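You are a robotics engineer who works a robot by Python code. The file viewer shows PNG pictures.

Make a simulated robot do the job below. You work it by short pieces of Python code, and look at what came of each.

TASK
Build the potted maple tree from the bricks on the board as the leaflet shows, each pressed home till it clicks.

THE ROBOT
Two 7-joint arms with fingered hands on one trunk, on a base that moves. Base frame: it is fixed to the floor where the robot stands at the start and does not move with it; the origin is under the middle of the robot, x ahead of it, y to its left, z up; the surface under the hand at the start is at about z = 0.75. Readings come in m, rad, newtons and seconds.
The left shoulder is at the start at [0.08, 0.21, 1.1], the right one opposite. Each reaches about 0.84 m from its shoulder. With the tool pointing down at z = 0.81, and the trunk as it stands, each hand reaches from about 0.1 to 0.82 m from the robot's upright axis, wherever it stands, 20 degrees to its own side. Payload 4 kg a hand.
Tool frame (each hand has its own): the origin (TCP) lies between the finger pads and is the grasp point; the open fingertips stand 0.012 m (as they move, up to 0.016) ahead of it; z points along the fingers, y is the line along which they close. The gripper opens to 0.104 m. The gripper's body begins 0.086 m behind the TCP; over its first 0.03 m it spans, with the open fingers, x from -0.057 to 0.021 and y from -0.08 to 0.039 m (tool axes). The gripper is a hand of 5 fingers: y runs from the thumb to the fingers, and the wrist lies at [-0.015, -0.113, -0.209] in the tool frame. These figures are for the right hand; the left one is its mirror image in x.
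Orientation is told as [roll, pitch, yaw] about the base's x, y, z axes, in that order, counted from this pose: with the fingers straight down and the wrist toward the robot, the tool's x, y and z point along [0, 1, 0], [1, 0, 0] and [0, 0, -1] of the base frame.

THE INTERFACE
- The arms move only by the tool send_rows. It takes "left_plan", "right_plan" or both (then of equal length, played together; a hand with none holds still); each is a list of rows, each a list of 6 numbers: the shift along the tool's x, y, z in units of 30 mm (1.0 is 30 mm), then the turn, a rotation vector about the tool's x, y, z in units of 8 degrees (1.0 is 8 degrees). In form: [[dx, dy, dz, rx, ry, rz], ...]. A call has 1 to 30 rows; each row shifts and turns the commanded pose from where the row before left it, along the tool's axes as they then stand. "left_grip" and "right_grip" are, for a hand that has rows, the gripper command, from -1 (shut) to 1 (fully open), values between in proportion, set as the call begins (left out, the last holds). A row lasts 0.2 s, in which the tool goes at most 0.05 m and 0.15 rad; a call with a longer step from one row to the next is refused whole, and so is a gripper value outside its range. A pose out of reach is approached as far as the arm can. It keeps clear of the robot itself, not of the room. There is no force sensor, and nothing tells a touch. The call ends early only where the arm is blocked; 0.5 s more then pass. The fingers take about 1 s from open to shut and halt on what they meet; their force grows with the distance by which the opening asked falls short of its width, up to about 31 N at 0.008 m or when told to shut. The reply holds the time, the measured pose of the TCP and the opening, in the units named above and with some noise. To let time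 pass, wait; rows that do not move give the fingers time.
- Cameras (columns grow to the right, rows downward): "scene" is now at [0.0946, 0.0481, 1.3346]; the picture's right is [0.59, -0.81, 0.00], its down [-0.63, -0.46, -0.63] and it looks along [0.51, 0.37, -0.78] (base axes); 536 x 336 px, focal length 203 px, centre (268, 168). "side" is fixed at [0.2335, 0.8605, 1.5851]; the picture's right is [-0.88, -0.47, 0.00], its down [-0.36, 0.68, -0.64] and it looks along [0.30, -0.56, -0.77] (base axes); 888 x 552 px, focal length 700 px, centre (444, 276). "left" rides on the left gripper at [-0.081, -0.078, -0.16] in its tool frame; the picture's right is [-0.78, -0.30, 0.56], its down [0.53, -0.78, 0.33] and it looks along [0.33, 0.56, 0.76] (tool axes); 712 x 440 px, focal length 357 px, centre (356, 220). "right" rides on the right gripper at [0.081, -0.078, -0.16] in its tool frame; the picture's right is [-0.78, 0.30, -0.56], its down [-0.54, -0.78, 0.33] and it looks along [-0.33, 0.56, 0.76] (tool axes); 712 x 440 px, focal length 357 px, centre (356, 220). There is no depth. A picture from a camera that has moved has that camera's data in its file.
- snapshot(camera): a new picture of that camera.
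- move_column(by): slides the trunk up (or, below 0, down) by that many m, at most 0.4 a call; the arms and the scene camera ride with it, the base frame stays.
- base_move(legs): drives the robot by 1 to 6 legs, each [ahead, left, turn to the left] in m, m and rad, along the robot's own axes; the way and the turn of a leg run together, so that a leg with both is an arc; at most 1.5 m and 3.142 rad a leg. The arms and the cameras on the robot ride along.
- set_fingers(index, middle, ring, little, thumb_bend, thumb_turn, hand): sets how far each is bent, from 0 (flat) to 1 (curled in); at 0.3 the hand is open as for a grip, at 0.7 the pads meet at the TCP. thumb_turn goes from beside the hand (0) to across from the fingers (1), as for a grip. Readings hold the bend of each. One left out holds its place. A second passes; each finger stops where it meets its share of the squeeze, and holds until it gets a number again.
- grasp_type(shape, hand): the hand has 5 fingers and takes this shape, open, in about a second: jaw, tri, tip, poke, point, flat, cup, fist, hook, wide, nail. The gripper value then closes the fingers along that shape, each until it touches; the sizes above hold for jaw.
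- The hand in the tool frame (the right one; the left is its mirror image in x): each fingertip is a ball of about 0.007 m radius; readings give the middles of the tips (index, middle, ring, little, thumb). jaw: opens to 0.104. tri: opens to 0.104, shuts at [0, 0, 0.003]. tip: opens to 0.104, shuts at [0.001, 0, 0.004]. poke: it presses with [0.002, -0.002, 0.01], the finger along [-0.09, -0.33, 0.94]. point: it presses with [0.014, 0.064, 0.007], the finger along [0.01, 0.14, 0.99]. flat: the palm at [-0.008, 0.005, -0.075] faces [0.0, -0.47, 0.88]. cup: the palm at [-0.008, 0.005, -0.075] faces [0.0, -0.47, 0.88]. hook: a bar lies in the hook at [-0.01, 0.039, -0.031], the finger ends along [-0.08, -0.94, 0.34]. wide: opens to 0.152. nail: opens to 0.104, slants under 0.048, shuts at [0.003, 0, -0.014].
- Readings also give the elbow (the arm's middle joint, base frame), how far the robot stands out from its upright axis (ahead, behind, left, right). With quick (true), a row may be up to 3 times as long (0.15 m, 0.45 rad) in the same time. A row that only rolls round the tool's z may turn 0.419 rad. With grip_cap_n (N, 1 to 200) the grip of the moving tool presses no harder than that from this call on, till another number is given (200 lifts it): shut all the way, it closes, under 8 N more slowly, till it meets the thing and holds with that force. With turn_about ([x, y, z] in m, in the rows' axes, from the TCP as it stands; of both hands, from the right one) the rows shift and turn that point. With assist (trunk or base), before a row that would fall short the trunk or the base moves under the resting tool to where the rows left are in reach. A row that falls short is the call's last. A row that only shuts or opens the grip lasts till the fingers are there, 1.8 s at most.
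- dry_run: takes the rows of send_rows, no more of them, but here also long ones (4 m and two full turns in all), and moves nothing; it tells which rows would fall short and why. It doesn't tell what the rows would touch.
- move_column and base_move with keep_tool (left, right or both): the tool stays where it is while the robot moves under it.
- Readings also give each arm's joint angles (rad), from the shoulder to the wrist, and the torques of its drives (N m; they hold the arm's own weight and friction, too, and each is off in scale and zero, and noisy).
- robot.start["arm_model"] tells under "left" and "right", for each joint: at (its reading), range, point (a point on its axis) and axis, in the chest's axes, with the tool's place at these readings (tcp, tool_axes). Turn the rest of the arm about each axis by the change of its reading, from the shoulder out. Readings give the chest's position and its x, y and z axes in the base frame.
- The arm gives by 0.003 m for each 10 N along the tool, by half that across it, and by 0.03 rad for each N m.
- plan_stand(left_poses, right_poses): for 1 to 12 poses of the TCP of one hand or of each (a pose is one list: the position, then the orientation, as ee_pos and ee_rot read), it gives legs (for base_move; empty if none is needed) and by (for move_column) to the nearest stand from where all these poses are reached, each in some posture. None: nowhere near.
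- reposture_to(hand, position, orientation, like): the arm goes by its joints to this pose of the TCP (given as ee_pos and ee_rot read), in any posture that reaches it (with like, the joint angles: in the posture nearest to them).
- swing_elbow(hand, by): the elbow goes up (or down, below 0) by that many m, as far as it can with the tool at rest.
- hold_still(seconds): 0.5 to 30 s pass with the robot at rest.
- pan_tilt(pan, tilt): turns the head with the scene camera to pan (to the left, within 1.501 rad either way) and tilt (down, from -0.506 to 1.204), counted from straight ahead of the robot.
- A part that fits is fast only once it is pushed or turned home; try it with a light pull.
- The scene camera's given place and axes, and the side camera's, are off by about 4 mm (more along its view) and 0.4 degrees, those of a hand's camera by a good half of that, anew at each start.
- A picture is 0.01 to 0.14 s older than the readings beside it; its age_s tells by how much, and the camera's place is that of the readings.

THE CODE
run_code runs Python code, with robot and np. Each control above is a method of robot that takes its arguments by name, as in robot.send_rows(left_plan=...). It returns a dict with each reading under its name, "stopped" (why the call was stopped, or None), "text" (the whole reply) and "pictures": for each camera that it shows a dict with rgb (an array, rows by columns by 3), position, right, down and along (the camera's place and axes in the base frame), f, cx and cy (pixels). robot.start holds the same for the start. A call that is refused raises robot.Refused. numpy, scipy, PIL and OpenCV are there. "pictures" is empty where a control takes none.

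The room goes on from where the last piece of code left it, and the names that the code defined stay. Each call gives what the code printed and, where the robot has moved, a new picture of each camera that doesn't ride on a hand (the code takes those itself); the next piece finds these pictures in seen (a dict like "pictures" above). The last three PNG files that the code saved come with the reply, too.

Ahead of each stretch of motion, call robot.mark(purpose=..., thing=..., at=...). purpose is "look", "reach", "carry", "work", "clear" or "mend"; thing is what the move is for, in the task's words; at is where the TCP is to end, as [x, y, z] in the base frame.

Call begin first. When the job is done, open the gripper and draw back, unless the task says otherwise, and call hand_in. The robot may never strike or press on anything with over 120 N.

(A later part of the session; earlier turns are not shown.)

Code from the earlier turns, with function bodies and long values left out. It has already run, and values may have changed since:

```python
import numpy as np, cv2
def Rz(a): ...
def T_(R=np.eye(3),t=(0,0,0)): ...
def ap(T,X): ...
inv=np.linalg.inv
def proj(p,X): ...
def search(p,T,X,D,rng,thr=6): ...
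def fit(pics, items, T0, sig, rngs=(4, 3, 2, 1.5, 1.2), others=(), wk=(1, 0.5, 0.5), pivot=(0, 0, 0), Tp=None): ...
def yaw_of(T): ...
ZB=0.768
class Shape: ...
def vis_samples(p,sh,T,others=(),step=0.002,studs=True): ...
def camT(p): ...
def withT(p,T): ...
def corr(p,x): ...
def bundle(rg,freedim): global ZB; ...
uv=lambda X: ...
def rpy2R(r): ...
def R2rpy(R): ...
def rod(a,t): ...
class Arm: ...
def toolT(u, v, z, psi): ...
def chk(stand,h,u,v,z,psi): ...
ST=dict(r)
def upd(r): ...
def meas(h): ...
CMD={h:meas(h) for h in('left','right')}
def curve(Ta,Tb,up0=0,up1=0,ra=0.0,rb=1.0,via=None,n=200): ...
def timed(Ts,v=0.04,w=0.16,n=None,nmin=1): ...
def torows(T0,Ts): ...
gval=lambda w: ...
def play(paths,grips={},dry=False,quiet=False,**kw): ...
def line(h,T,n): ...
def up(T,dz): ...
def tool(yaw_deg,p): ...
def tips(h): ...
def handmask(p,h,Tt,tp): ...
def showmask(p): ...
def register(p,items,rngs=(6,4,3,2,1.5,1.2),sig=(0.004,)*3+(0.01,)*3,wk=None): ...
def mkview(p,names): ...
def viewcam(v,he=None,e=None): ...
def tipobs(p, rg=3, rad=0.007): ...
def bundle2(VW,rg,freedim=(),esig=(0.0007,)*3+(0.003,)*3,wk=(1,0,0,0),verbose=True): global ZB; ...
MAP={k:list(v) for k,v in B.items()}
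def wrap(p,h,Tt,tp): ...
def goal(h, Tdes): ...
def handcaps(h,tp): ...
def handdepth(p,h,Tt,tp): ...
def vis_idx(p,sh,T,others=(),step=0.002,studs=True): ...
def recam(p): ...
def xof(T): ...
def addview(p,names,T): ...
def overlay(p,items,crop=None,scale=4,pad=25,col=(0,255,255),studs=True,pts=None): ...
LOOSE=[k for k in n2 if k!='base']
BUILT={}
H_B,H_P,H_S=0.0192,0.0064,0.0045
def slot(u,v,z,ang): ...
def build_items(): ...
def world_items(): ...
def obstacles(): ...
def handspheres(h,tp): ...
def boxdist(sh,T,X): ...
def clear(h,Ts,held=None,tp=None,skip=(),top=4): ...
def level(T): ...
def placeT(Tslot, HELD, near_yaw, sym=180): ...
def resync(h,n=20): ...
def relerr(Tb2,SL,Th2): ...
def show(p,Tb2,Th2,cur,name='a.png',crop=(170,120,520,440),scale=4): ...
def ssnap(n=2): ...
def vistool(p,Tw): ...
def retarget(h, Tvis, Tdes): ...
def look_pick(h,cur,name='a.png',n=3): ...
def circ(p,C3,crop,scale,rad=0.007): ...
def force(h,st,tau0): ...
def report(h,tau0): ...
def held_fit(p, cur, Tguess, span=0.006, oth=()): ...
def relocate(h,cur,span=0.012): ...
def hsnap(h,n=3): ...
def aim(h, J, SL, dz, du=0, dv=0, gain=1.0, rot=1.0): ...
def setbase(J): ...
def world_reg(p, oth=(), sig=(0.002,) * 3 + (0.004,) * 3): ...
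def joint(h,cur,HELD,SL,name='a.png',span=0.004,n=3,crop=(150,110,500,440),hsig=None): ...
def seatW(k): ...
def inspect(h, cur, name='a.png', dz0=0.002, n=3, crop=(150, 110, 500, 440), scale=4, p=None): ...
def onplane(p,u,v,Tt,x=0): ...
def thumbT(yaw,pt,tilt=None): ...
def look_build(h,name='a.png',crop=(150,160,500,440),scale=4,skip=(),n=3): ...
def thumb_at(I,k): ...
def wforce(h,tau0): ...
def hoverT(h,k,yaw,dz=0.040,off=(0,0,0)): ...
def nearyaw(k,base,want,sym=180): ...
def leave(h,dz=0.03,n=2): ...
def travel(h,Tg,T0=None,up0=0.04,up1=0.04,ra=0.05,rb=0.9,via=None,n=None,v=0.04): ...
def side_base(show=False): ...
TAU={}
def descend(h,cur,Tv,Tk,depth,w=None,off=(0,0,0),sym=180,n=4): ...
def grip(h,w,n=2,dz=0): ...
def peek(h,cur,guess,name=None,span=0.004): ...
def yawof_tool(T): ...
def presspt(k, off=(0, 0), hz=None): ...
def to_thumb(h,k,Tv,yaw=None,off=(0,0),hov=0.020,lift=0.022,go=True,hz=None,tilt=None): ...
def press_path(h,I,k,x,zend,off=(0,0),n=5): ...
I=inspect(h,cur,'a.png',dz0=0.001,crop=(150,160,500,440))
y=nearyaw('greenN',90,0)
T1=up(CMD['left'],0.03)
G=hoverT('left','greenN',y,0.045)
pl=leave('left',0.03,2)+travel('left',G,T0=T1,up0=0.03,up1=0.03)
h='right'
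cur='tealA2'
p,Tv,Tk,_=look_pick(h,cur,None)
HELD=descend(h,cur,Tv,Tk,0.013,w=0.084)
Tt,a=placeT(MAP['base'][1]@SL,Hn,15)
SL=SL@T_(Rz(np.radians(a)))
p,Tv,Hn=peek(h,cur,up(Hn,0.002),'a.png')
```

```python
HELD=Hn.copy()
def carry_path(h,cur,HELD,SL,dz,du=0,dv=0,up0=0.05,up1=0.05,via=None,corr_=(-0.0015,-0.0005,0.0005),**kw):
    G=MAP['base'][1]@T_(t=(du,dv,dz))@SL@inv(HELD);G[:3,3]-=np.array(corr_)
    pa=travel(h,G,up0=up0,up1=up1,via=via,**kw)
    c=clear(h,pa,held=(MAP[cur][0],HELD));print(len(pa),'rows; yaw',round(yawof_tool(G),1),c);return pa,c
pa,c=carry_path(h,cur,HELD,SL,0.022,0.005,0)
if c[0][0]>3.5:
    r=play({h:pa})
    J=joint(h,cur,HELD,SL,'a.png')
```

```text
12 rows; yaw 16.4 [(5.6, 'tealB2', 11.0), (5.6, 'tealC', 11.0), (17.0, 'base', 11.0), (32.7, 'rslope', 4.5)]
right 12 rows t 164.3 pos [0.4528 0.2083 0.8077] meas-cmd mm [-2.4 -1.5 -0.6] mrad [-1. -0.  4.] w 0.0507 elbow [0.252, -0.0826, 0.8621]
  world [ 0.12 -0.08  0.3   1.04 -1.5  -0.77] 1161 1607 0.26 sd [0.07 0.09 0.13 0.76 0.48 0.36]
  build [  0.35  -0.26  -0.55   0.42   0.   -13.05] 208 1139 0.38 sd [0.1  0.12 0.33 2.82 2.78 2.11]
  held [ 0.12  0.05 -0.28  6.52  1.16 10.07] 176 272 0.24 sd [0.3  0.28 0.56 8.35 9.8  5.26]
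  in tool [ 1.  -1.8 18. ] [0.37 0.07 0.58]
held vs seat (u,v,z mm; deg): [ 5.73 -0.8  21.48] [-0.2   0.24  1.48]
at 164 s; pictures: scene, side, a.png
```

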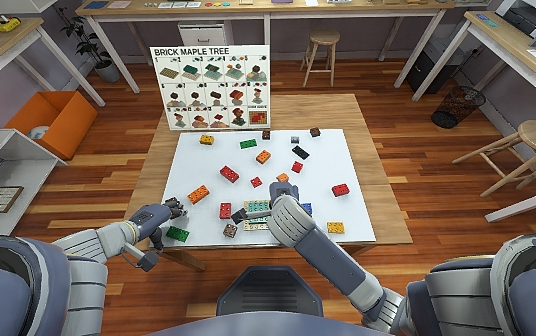

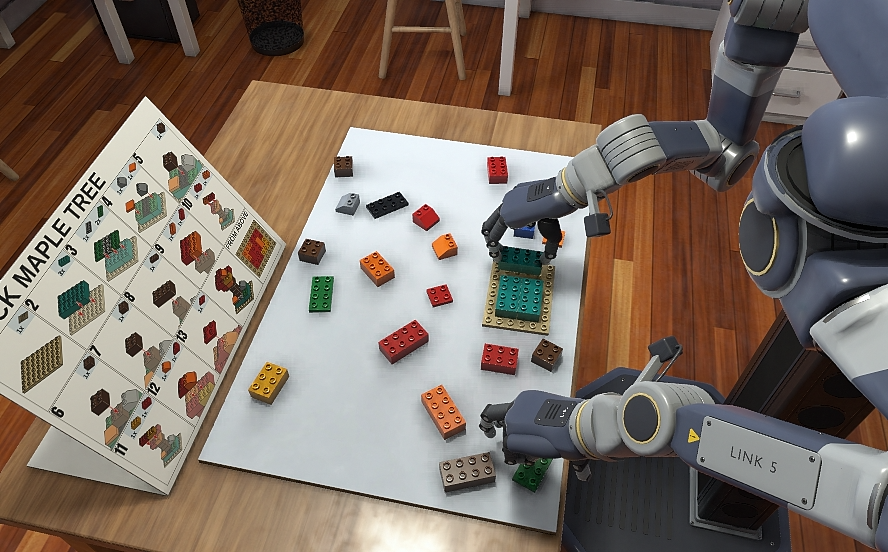

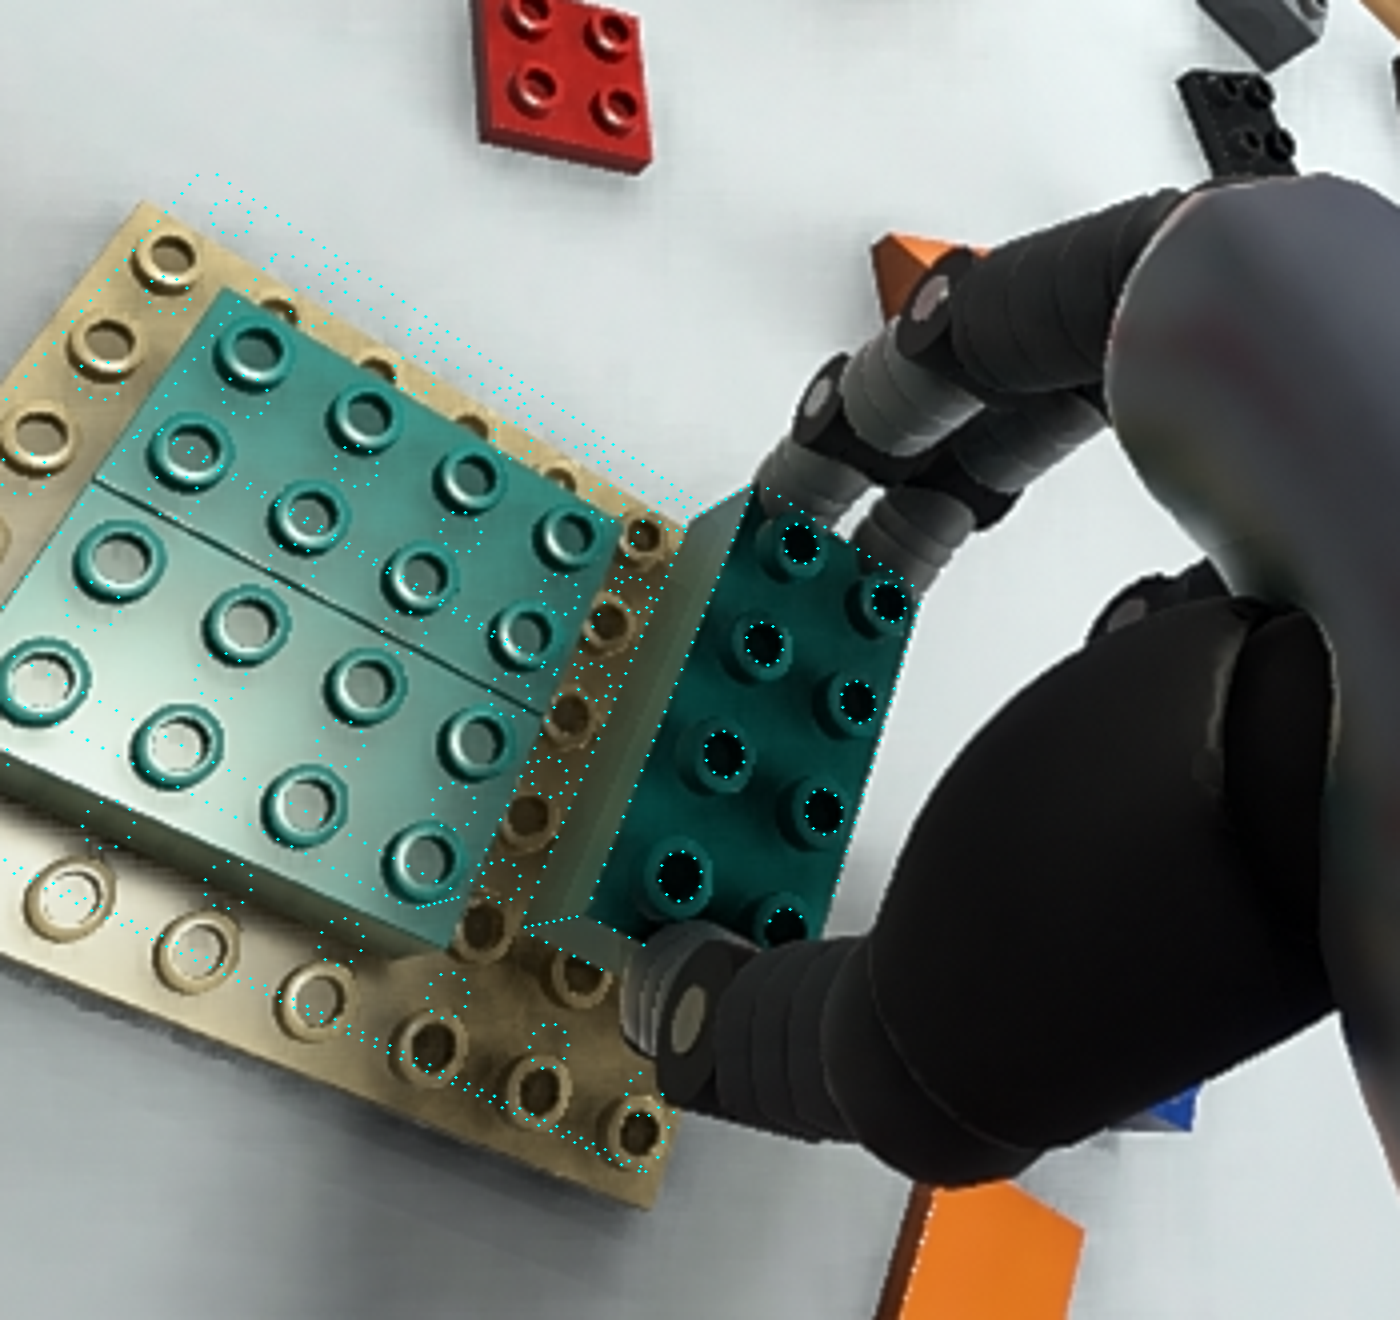

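```python
def find_base(p,Tw=np.eye(4),span=0.015,aspan=8,oth=(),items=None,step=0.003):
    Tb=Tw@MAP['base'][1];items=items or build_items();Xs=[];Ds=[]
    for i,(s,t) in enumerate(items):
        o=[(s2,Tb@t2) for j,(s2,t2) in enumerate(items) if j!=i]+list(oth)
        X,D,K=vis_samples(p,s,Tb@t,o);m=(K==0)|(K==2)
        Xs.append(ap(t,X[m]));Ds.append(D[m]@t[:3,:3].T)
    X=np.concatenate(Xs)[::2];D=np.concatenate(Ds)[::2];res=[]
    for a in np.arange(-aspan,aspan+1e-9,2):
        for du in np.arange(-span,span+1e-9,step):
            for dv in np.arange(-span,span+1e-9,step):
                T=Tb@T_(Rz(np.radians(a)),(du,dv,0));q,n,w=search(p,T,X,D,2.0)
                rr=((proj(p,ap(T,X))-q)*n).sum(1);res.append(((w*np.exp(-rr**2/2)).mean(),a,du,dv))
    res.sort(reverse=True);best=None
    for sc,a,du,dv in res[:4]:
        T,i=fit([p],items,Tb@T_(Rz(np.radians(a)),(du,dv,0)),(.004,.004,.00005,.0002,.0002,.04),(3,2,1.5,1.2),others=list(oth),wk=(1,0,0,0))
        if best is None or i['good']>best[1]['good']:best=(T,i)
    T,i=best;print('  base now vs map',np.round(xof(inv(Tb)@T)*1000,1),i['good'],i['n'])
    T=level(inv(Tw)@T);T[2,3]=ZB;return T,i
import time;t0=time.time()
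s=ssnap(2);Tn,i=find_base(s,oth=[(MAP[cur][0],J['Tv']@HELD)]);print(time.time()-t0)
MAP['base'][1]=Tn
J=joint(h,cur,HELD,SL,'a.png')
```

```text
base now vs map [-0.8 -7.9  0.  -0.   0.  37.4] 517 556
18.51415491104126
  world [ 0.13 -0.08  0.3   1.04 -1.5  -0.76] 1160 1607 0.26 sd [0.07 0.09 0.13 0.76 0.48 0.36]
  build [ 0.16  0.01  0.18 -1.1   0.06 -0.31] 673 1168 0.29 sd [0.05 0.06 0.15 1.85 2.15 1.08]
  held [ 0.11  0.05 -0.27  6.54  1.26  9.95] 180 272 0.25 sd [0.3  0.28 0.56 8.26 9.67 5.2 ]
  in tool [ 1.  -1.9 18. ] [0.37 0.07 0.57]
held vs seat (u,v,z mm; deg): [ 6.87  4.83 20.77] [-0.11  0.24 -1.4 ]
at 164 s; pictures: a.png
```

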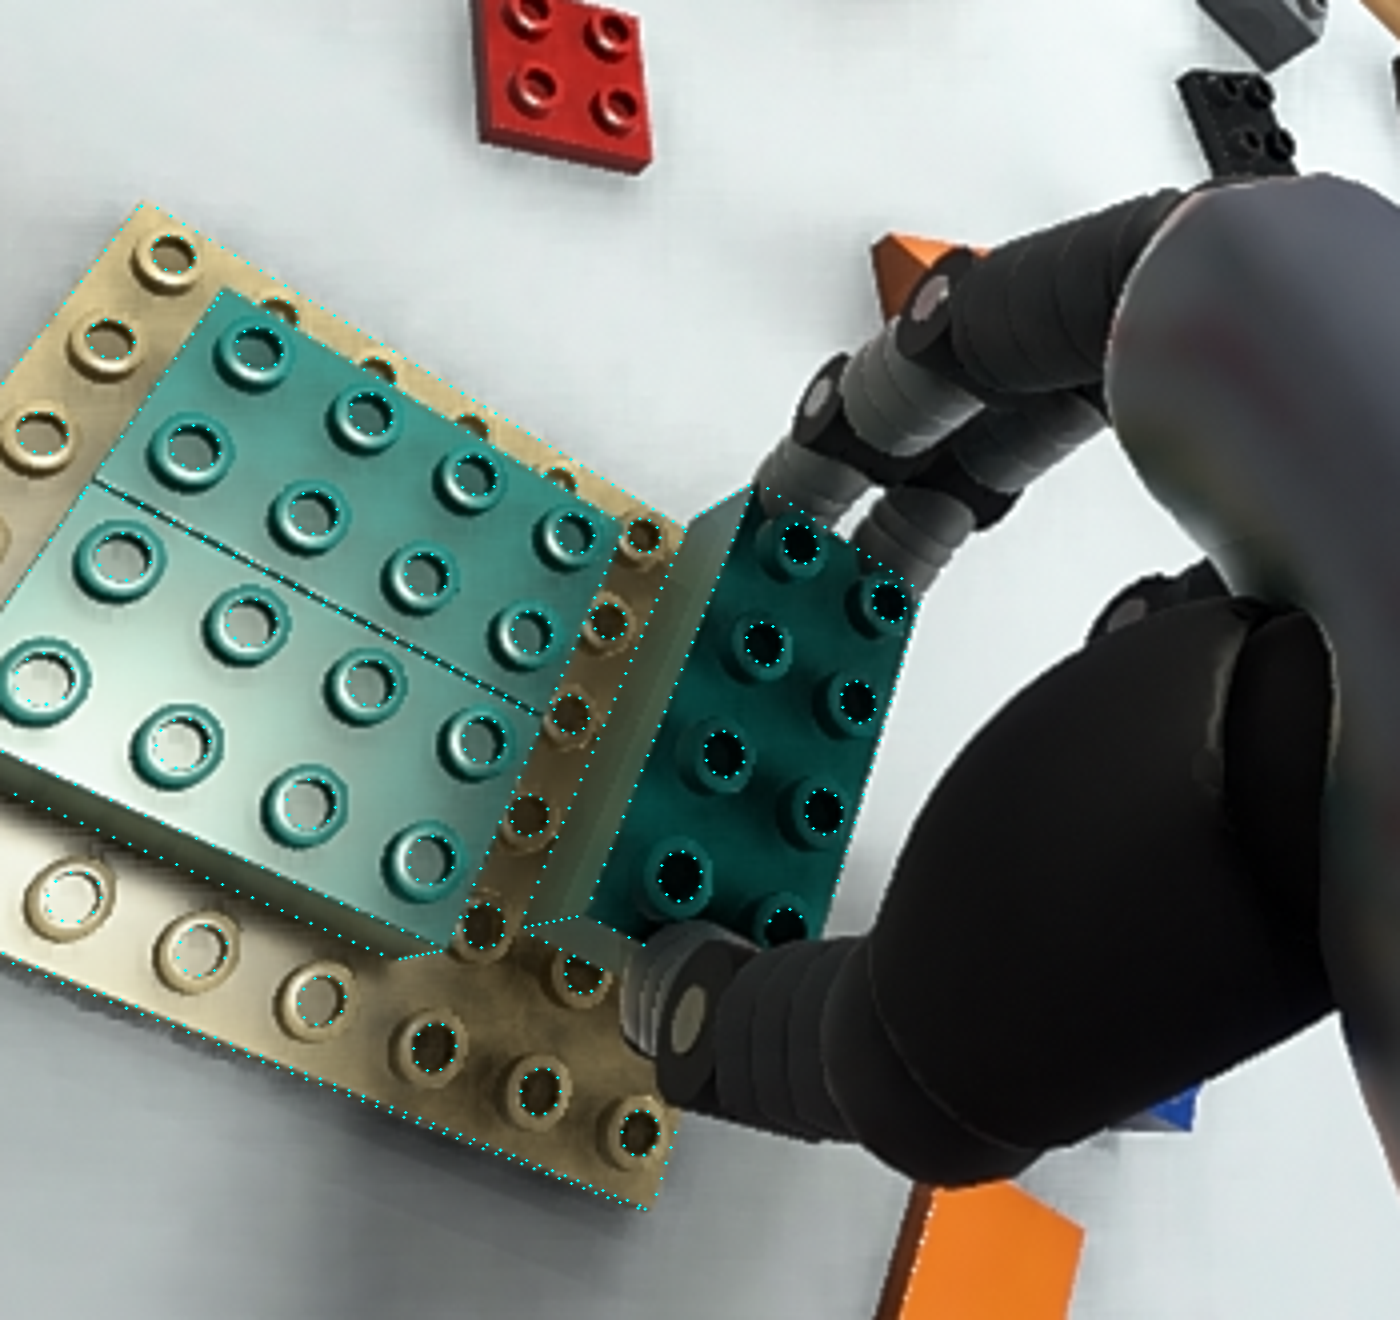

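```python
HELD=J['H'].copy();setbase(J)
pa=[aim(h,J,SL,0.017,0.003,0),aim(h,J,SL,0.011,0.0015,0),aim(h,J,SL,0.008,0.0008,0)]
r=play({h:pa});TAU[h]=ST[h+'_joint torques']
J=joint(h,cur,HELD,SL,'a.png')
```

```text
right 3 rows t 165.3 pos [0.4476 0.214  0.7957] meas-cmd mm [-1.1 -0.2  0.1] mrad [ 1. -3.  0.] w 0.0508 elbow [0.2539, -0.0878, 0.8629]
  world [-0.66  1.24  0.05  1.16  0.18  0.43] 1176 1651 0.26 sd [0.06 0.08 0.12 0.69 0.45 0.34]
  build [-0.03 -0.03  0.24 -1.52 -0.6  -0.04] 652 1079 0.29 sd [0.05 0.07 0.16 1.86 2.21 1.13]
  held [ 0.11 -0.09 -0.22  0.47 -1.93 -2.88] 148 234 0.25 sd [ 0.43  0.45  0.77 12.31 11.6   6.31]
  in tool [ 0.9 -1.7 18.2] [ 0.03 -0.11 -0.17]
held vs seat (u,v,z mm; deg): [0.06 1.5  9.35] [ 0.4   0.17 -0.29]
at 165 s; pictures: scene, side, a.png
```

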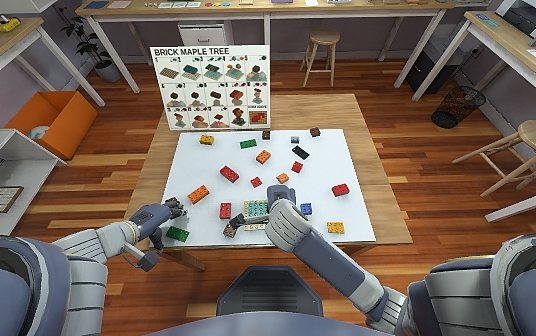

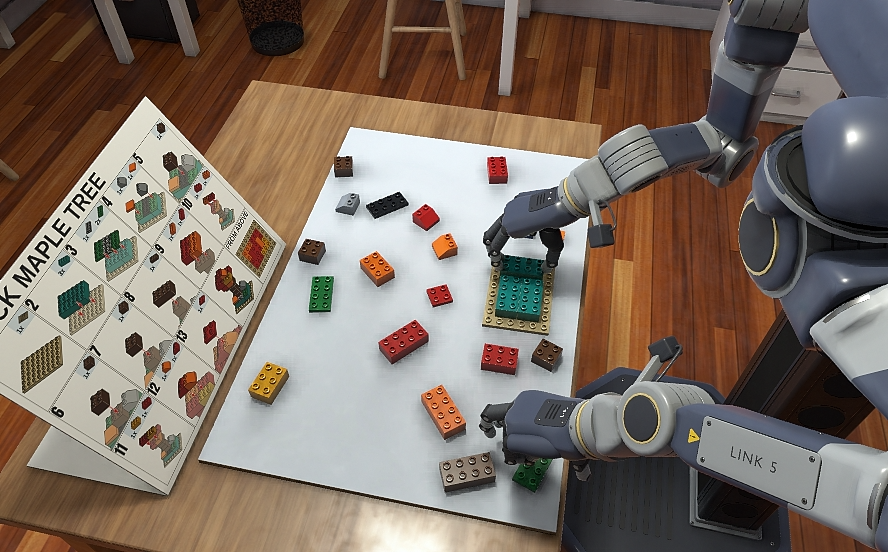

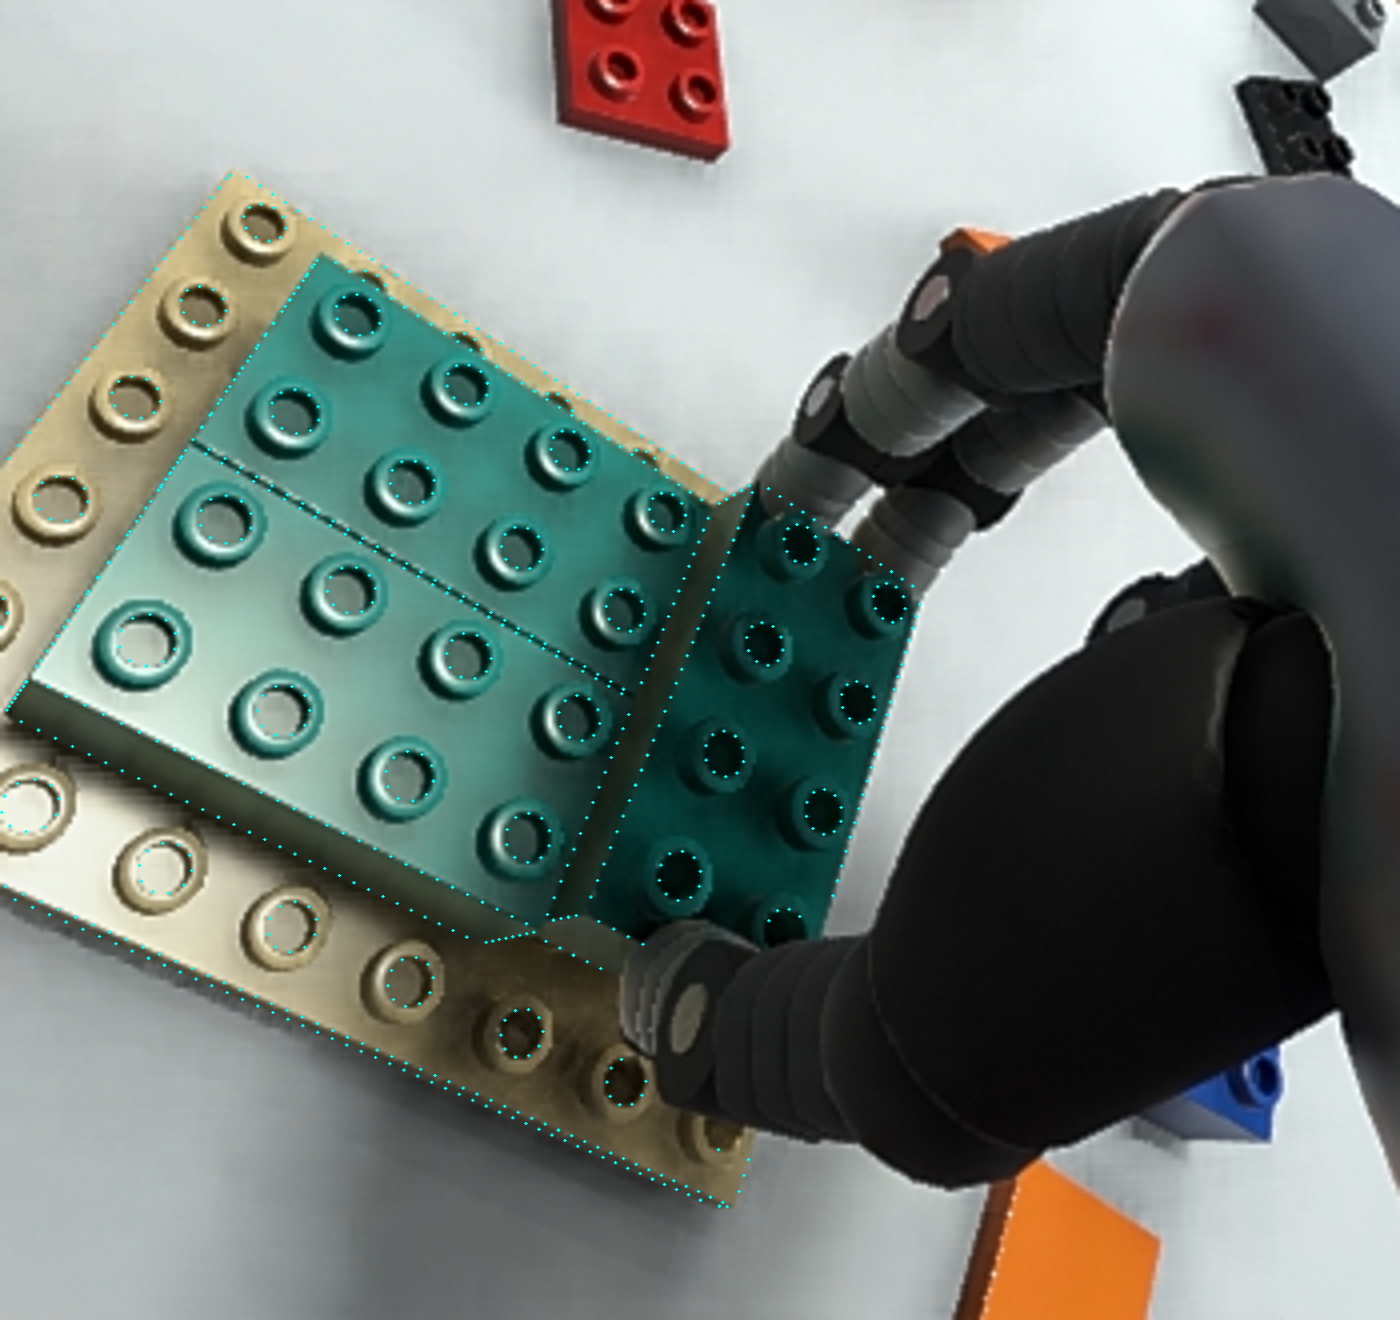

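```python
pa=[aim(h,J,SL,0.007,0.0001,-0.0002,rot=0.6),aim(h,J,SL,0.0045,0.0001,-0.0002,rot=0.6),aim(h,J,SL,0.001,0.0001,-0.0002,rot=0.6)]
r=play({h:pa});report(h,TAU[h]);print(wforce(h,TAU[h]))
J=joint(h,cur,HELD,SL,'a.png')
```

```text
right 3 rows t 166.4 pos [0.4457 0.2124 0.7896] meas-cmd mm [-1.4 -1.3  2.4] mrad [ 1. -1. -2.] w 0.0511 elbow [0.2537, -0.0905, 0.8637]
 w 0.0511 tips [[9.5, 32.8, 4.4], [-7.5, 32.8, 3.8], [0.4, -33.7, 3.2]] F tool [-0.4  1.2 -3.8]
[0.4055 1.1696 3.8043]
  world [-0.94  0.19  0.1   1.52  0.5  -0.63] 1145 1607 0.26 sd [0.05 0.07 0.11 0.69 0.42 0.33]
  build [ 0.15  1.02  0.31 -1.45 -0.75 10.45] 662 1086 0.29 sd [0.05 0.07 0.14 1.82 1.83 1.07]
  held [ 0.59 -0.06 -0.48 -4.47  3.5  10.16] 137 222 0.24 sd [ 0.5   0.53  0.88 13.55 12.87  7.54]
  in tool [ 0.9 -1.3 16.5] [-0.26  0.2   0.58]
held vs seat (u,v,z mm; deg): [-0.25 -0.34  3.7 ] [-0.31 -0.06 -0.19]
at 166 s; pictures: scene, side, a.png
```

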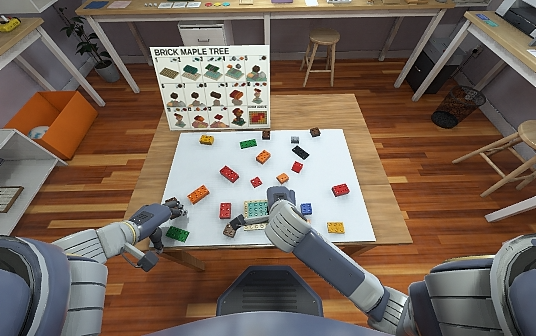

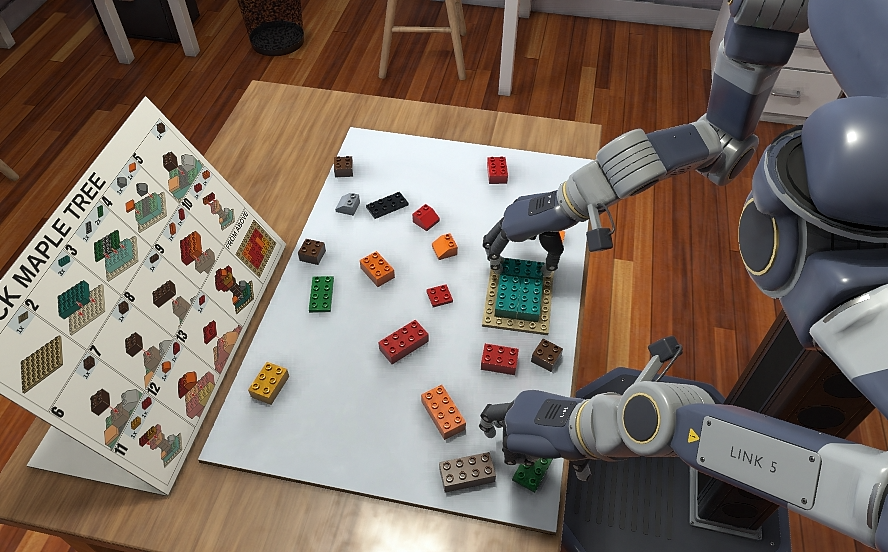

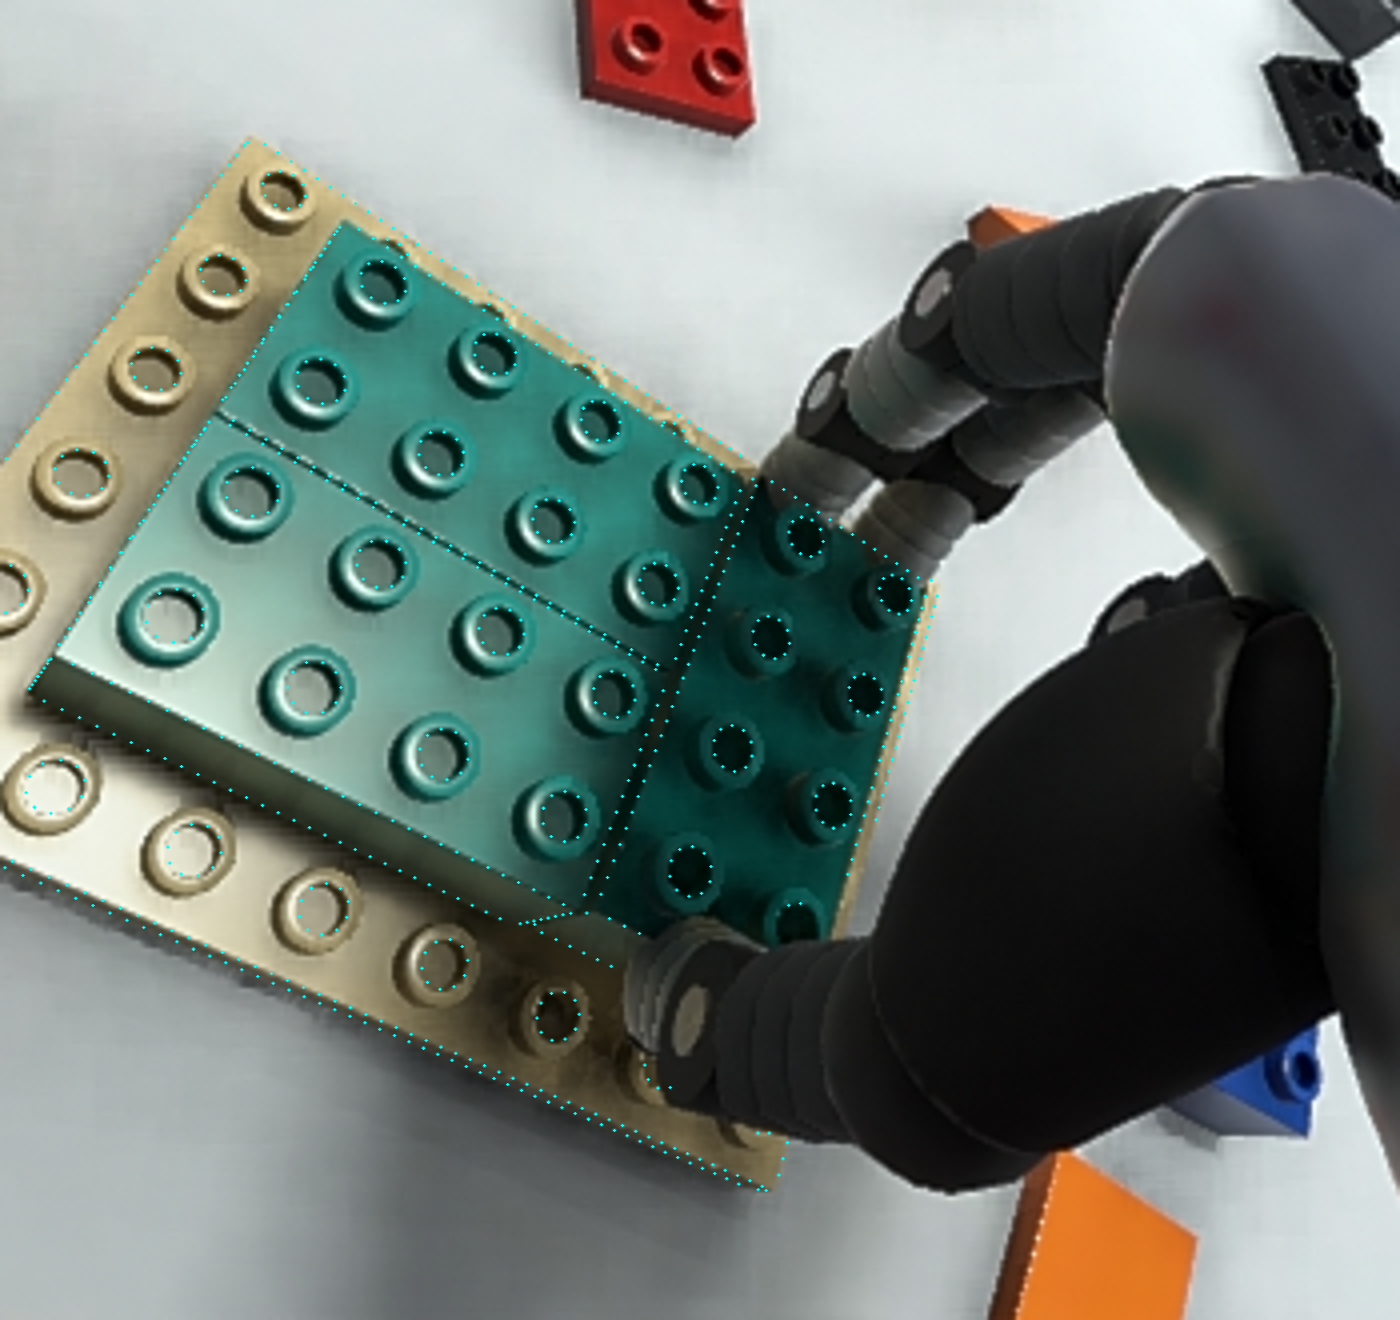

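```python
setbase(J);BUILT[cur]=SL.copy()
TPO={'left':np.array([[-.006,.059,.003],[.011,.059,.004],[.0253,-.004,-.066],[.038,-.0044,-.07],[0,-.06,.002]])};TPO['right']=TPO['left']*[-1,1,1]
pa=to_thumb(h,cur,J['Tv'],hov=0.022,lift=0.026);c=clear(h,pa[1:],tp=TPO[h]);print(c)
robot.mark(purpose='work',thing='press the third teal brick home',at=[float(a) for a in up(pa[-1],-0.024)[:3,3]])
r=play({h:pa},{h:1.0});TAU[h]=ST[h+'_joint torques']
I=inspect(h,cur,'a.png',dz0=0.003,crop=(150,160,500,440));x=thumb_at(I,cur)
print(I['x'])
```

```text
[(9.7, 'tealA2', 6.0), (11.1, 'base', 0.0), (16.3, 'tealB2', 6.0), (16.3, 'tealC', 6.0)]
right 8 rows t 168.5 pos [0.4969 0.2291 0.8296] meas-cmd mm [-1.9 -1.8  0.8] mrad [-1. -2.  3.] w 0.102 elbow [0.2538, -0.0934, 0.8651]
  world [-0.7 -0.   0.6 -0.9  0.  -0.8] 1184 build [-0.   0.7 -0.1 -1.1  0.7  4.7] 433 720 | brick 78 123 sd [0.35 8.48 9.12]
held vs seat (u,v,z mm; deg): [-0.    0.    3.07] [ 0.24 -0.16 -0.  ]
  tcp vs seat [ 2.7 53.9 60.7] vis-cmd [-0.9 -2.2  0.8]
  thumb vs seat [ 1.7 -3.  40.7]
[-0.      0.      0.0031  0.0041 -0.0028 -0.    ]
at 169 s; pictures: scene, side, a.png
```

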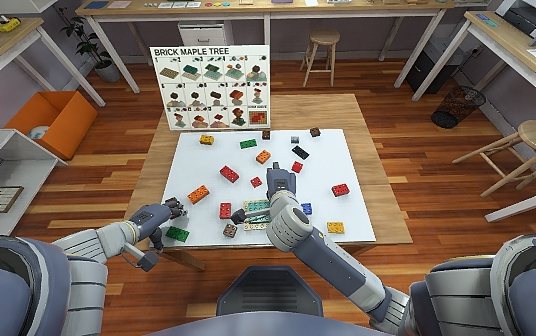

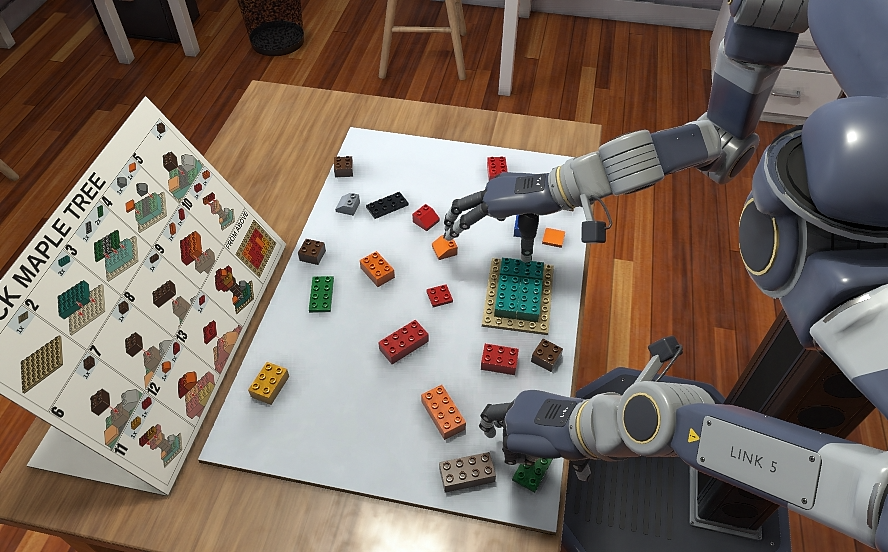

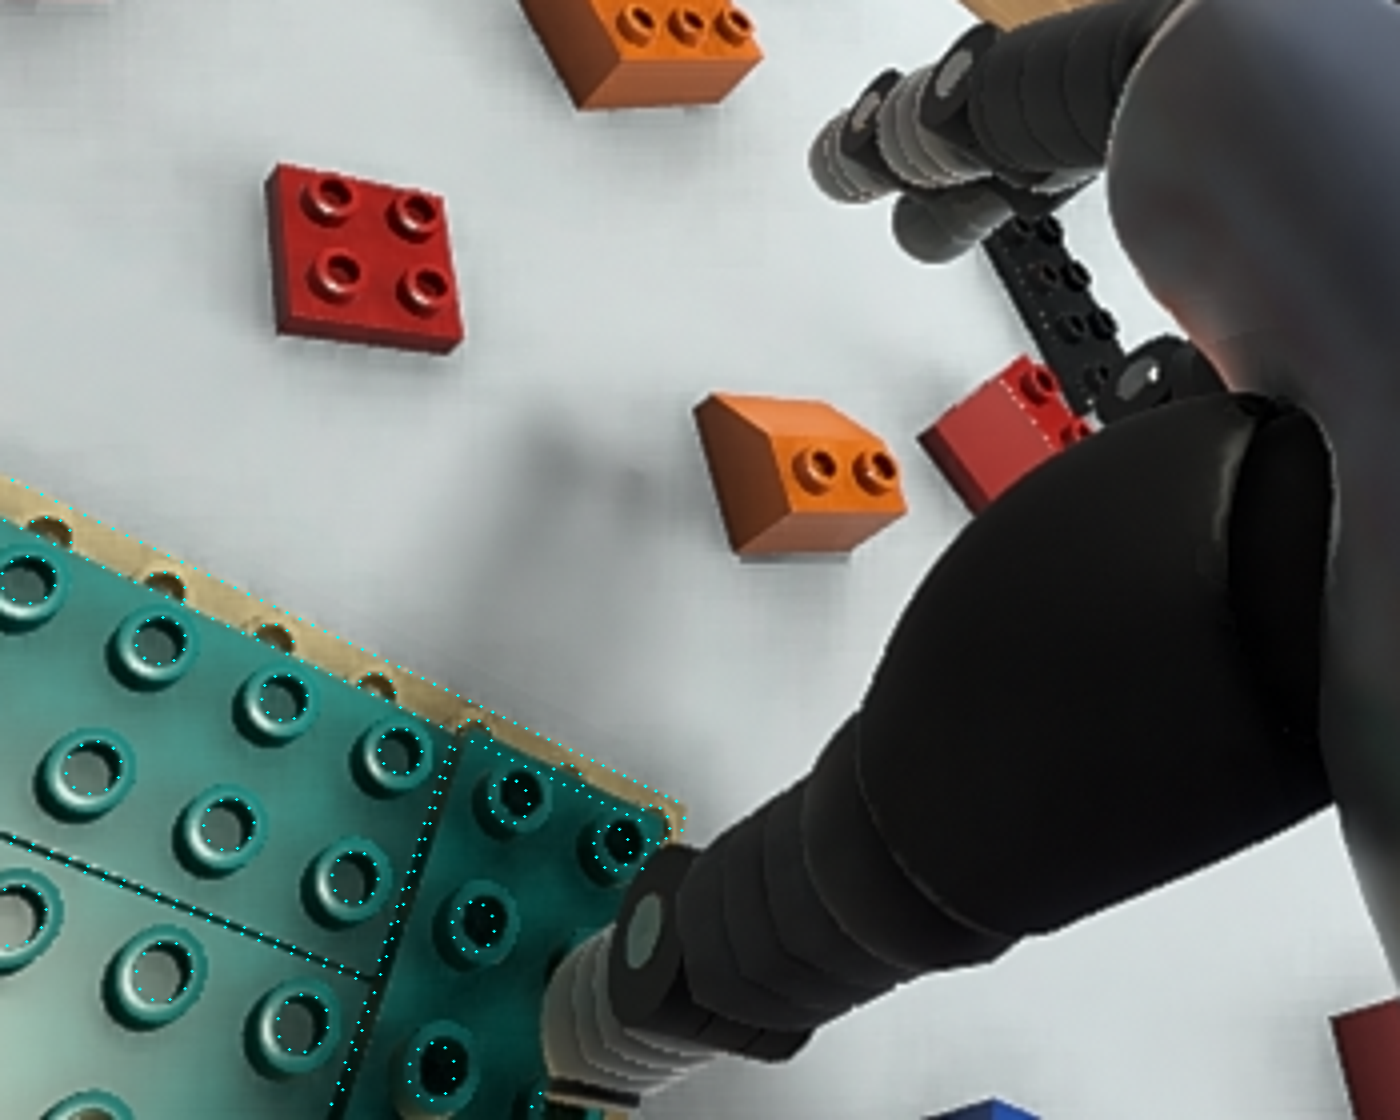

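```python
pa=press_path(h,I,cur,x,0.0095)
r=play({h:pa});report(h,TAU[h]);print(wforce(h,TAU[h]))
I=inspect(h,cur,'a.png',dz0=0.001,crop=(150,160,500,440));x=thumb_at(I,cur)
```

```text
right 5 rows t 169.9 pos [0.4981 0.2331 0.806 ] meas-cmd mm [-3.1 -0.4  8.4] mrad [-0. 22.  8.] w 0.0997 elbow [0.254, -0.1006, 0.8661]
 w 0.0997 tips [[9.4, 58.1, 2.2], [-8.5, 59.0, 4.3], [-1.2, -59.3, 1.5]] F tool [ -0.7  -0.2 -20.3]
[ 0.8052 -5.7344 19.4579]
  world [-1.5 -0.3  0.  -1.   0.1  0.5] 1068 build [ 0.   0.7 -0.  -1.3  0.   3.8] 426 723 | brick 58 110 sd [ 0.33  9.71 10.3 ]
held vs seat (u,v,z mm; deg): [ 0.01 -0.01  0.44] [ 0.88  0.11 -0.01]
  tcp vs seat [-1.4 56.5 36.8] vis-cmd [-2.2 -0.1  8.3]
  thumb vs seat [-0.9 -0.1 19.2]
at 170 s; pictures: scene, side, a.png
```

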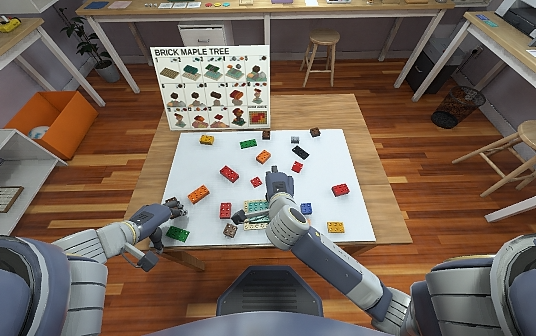

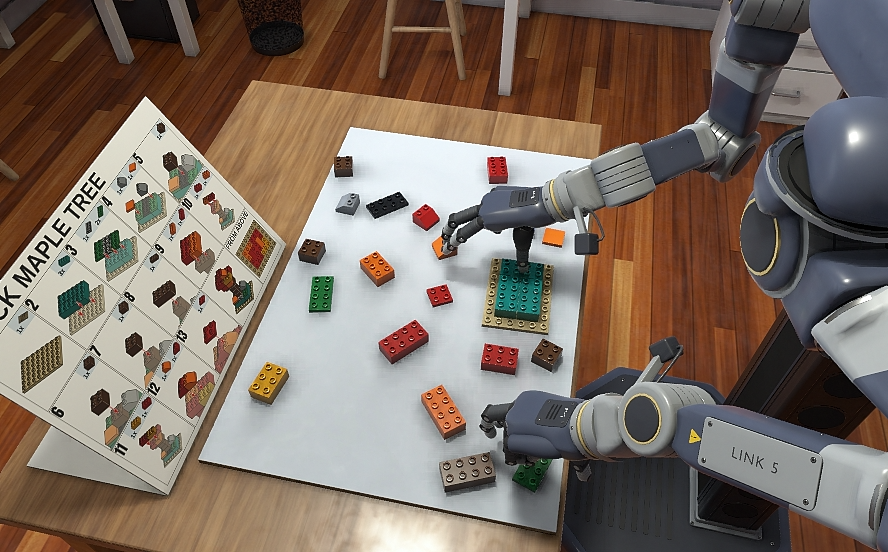

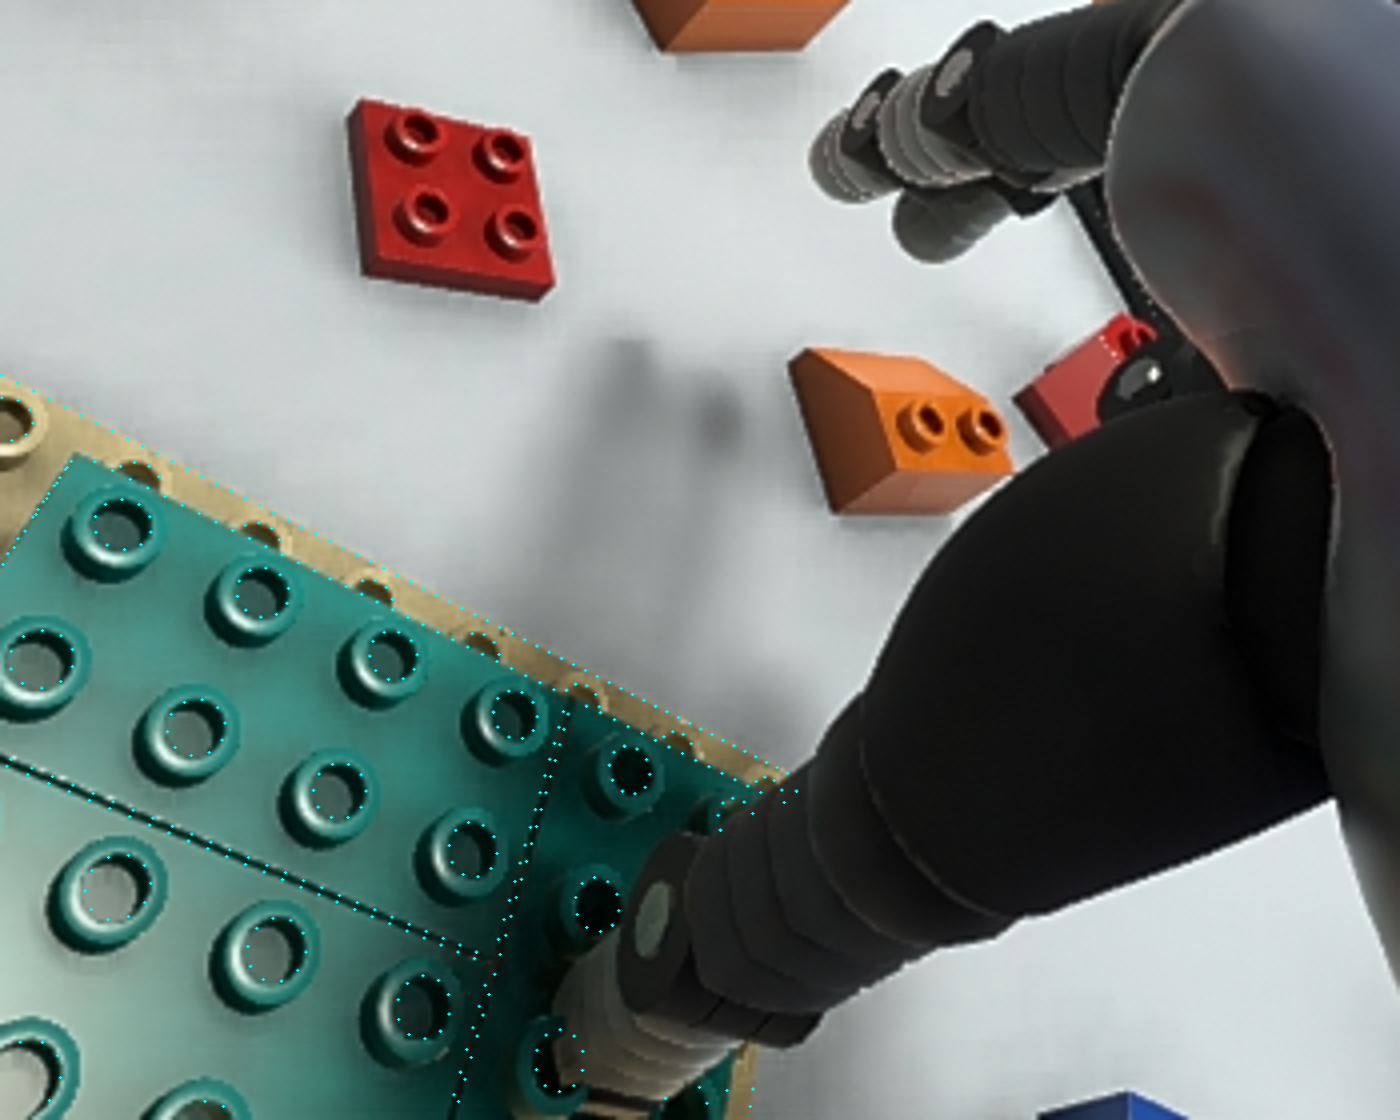

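```python
p=hsnap(h,6);I=inspect(h,cur,None,dz0=0.001,p=p)
from PIL import Image
def zoom(p,crop,scale,name,gam=0.6):
    a=np.clip(np.asarray(p['rgb'],float)/255,0,1)[crop[1]:crop[3],crop[0]:crop[2]]**gam
    Image.fromarray((a*255).astype(np.uint8)).resize((a.shape[1]*scale,a.shape[0]*scale),Image.BICUBIC).save(name)
zoom(p,(230,310,370,440),8,'a.png')
s=ssnap(4);zoom(s,(475,245,565,340),10,'b.png',0.8)
```

```text
world [-1.5 -0.3  0.  -1.   0.1  0.5] 1067 build [ 0.   0.7 -0.  -1.3  0.   3.8] 425 723 | brick 58 109 sd [ 0.33  9.7  10.1 ]
held vs seat (u,v,z mm; deg): [ 0.01 -0.01  0.44] [ 0.9   0.11 -0.01]
  tcp vs seat [-1.4 56.5 36.8] vis-cmd [-2.2 -0.1  8.3]
at 170 s; pictures: a.png, b.png
```

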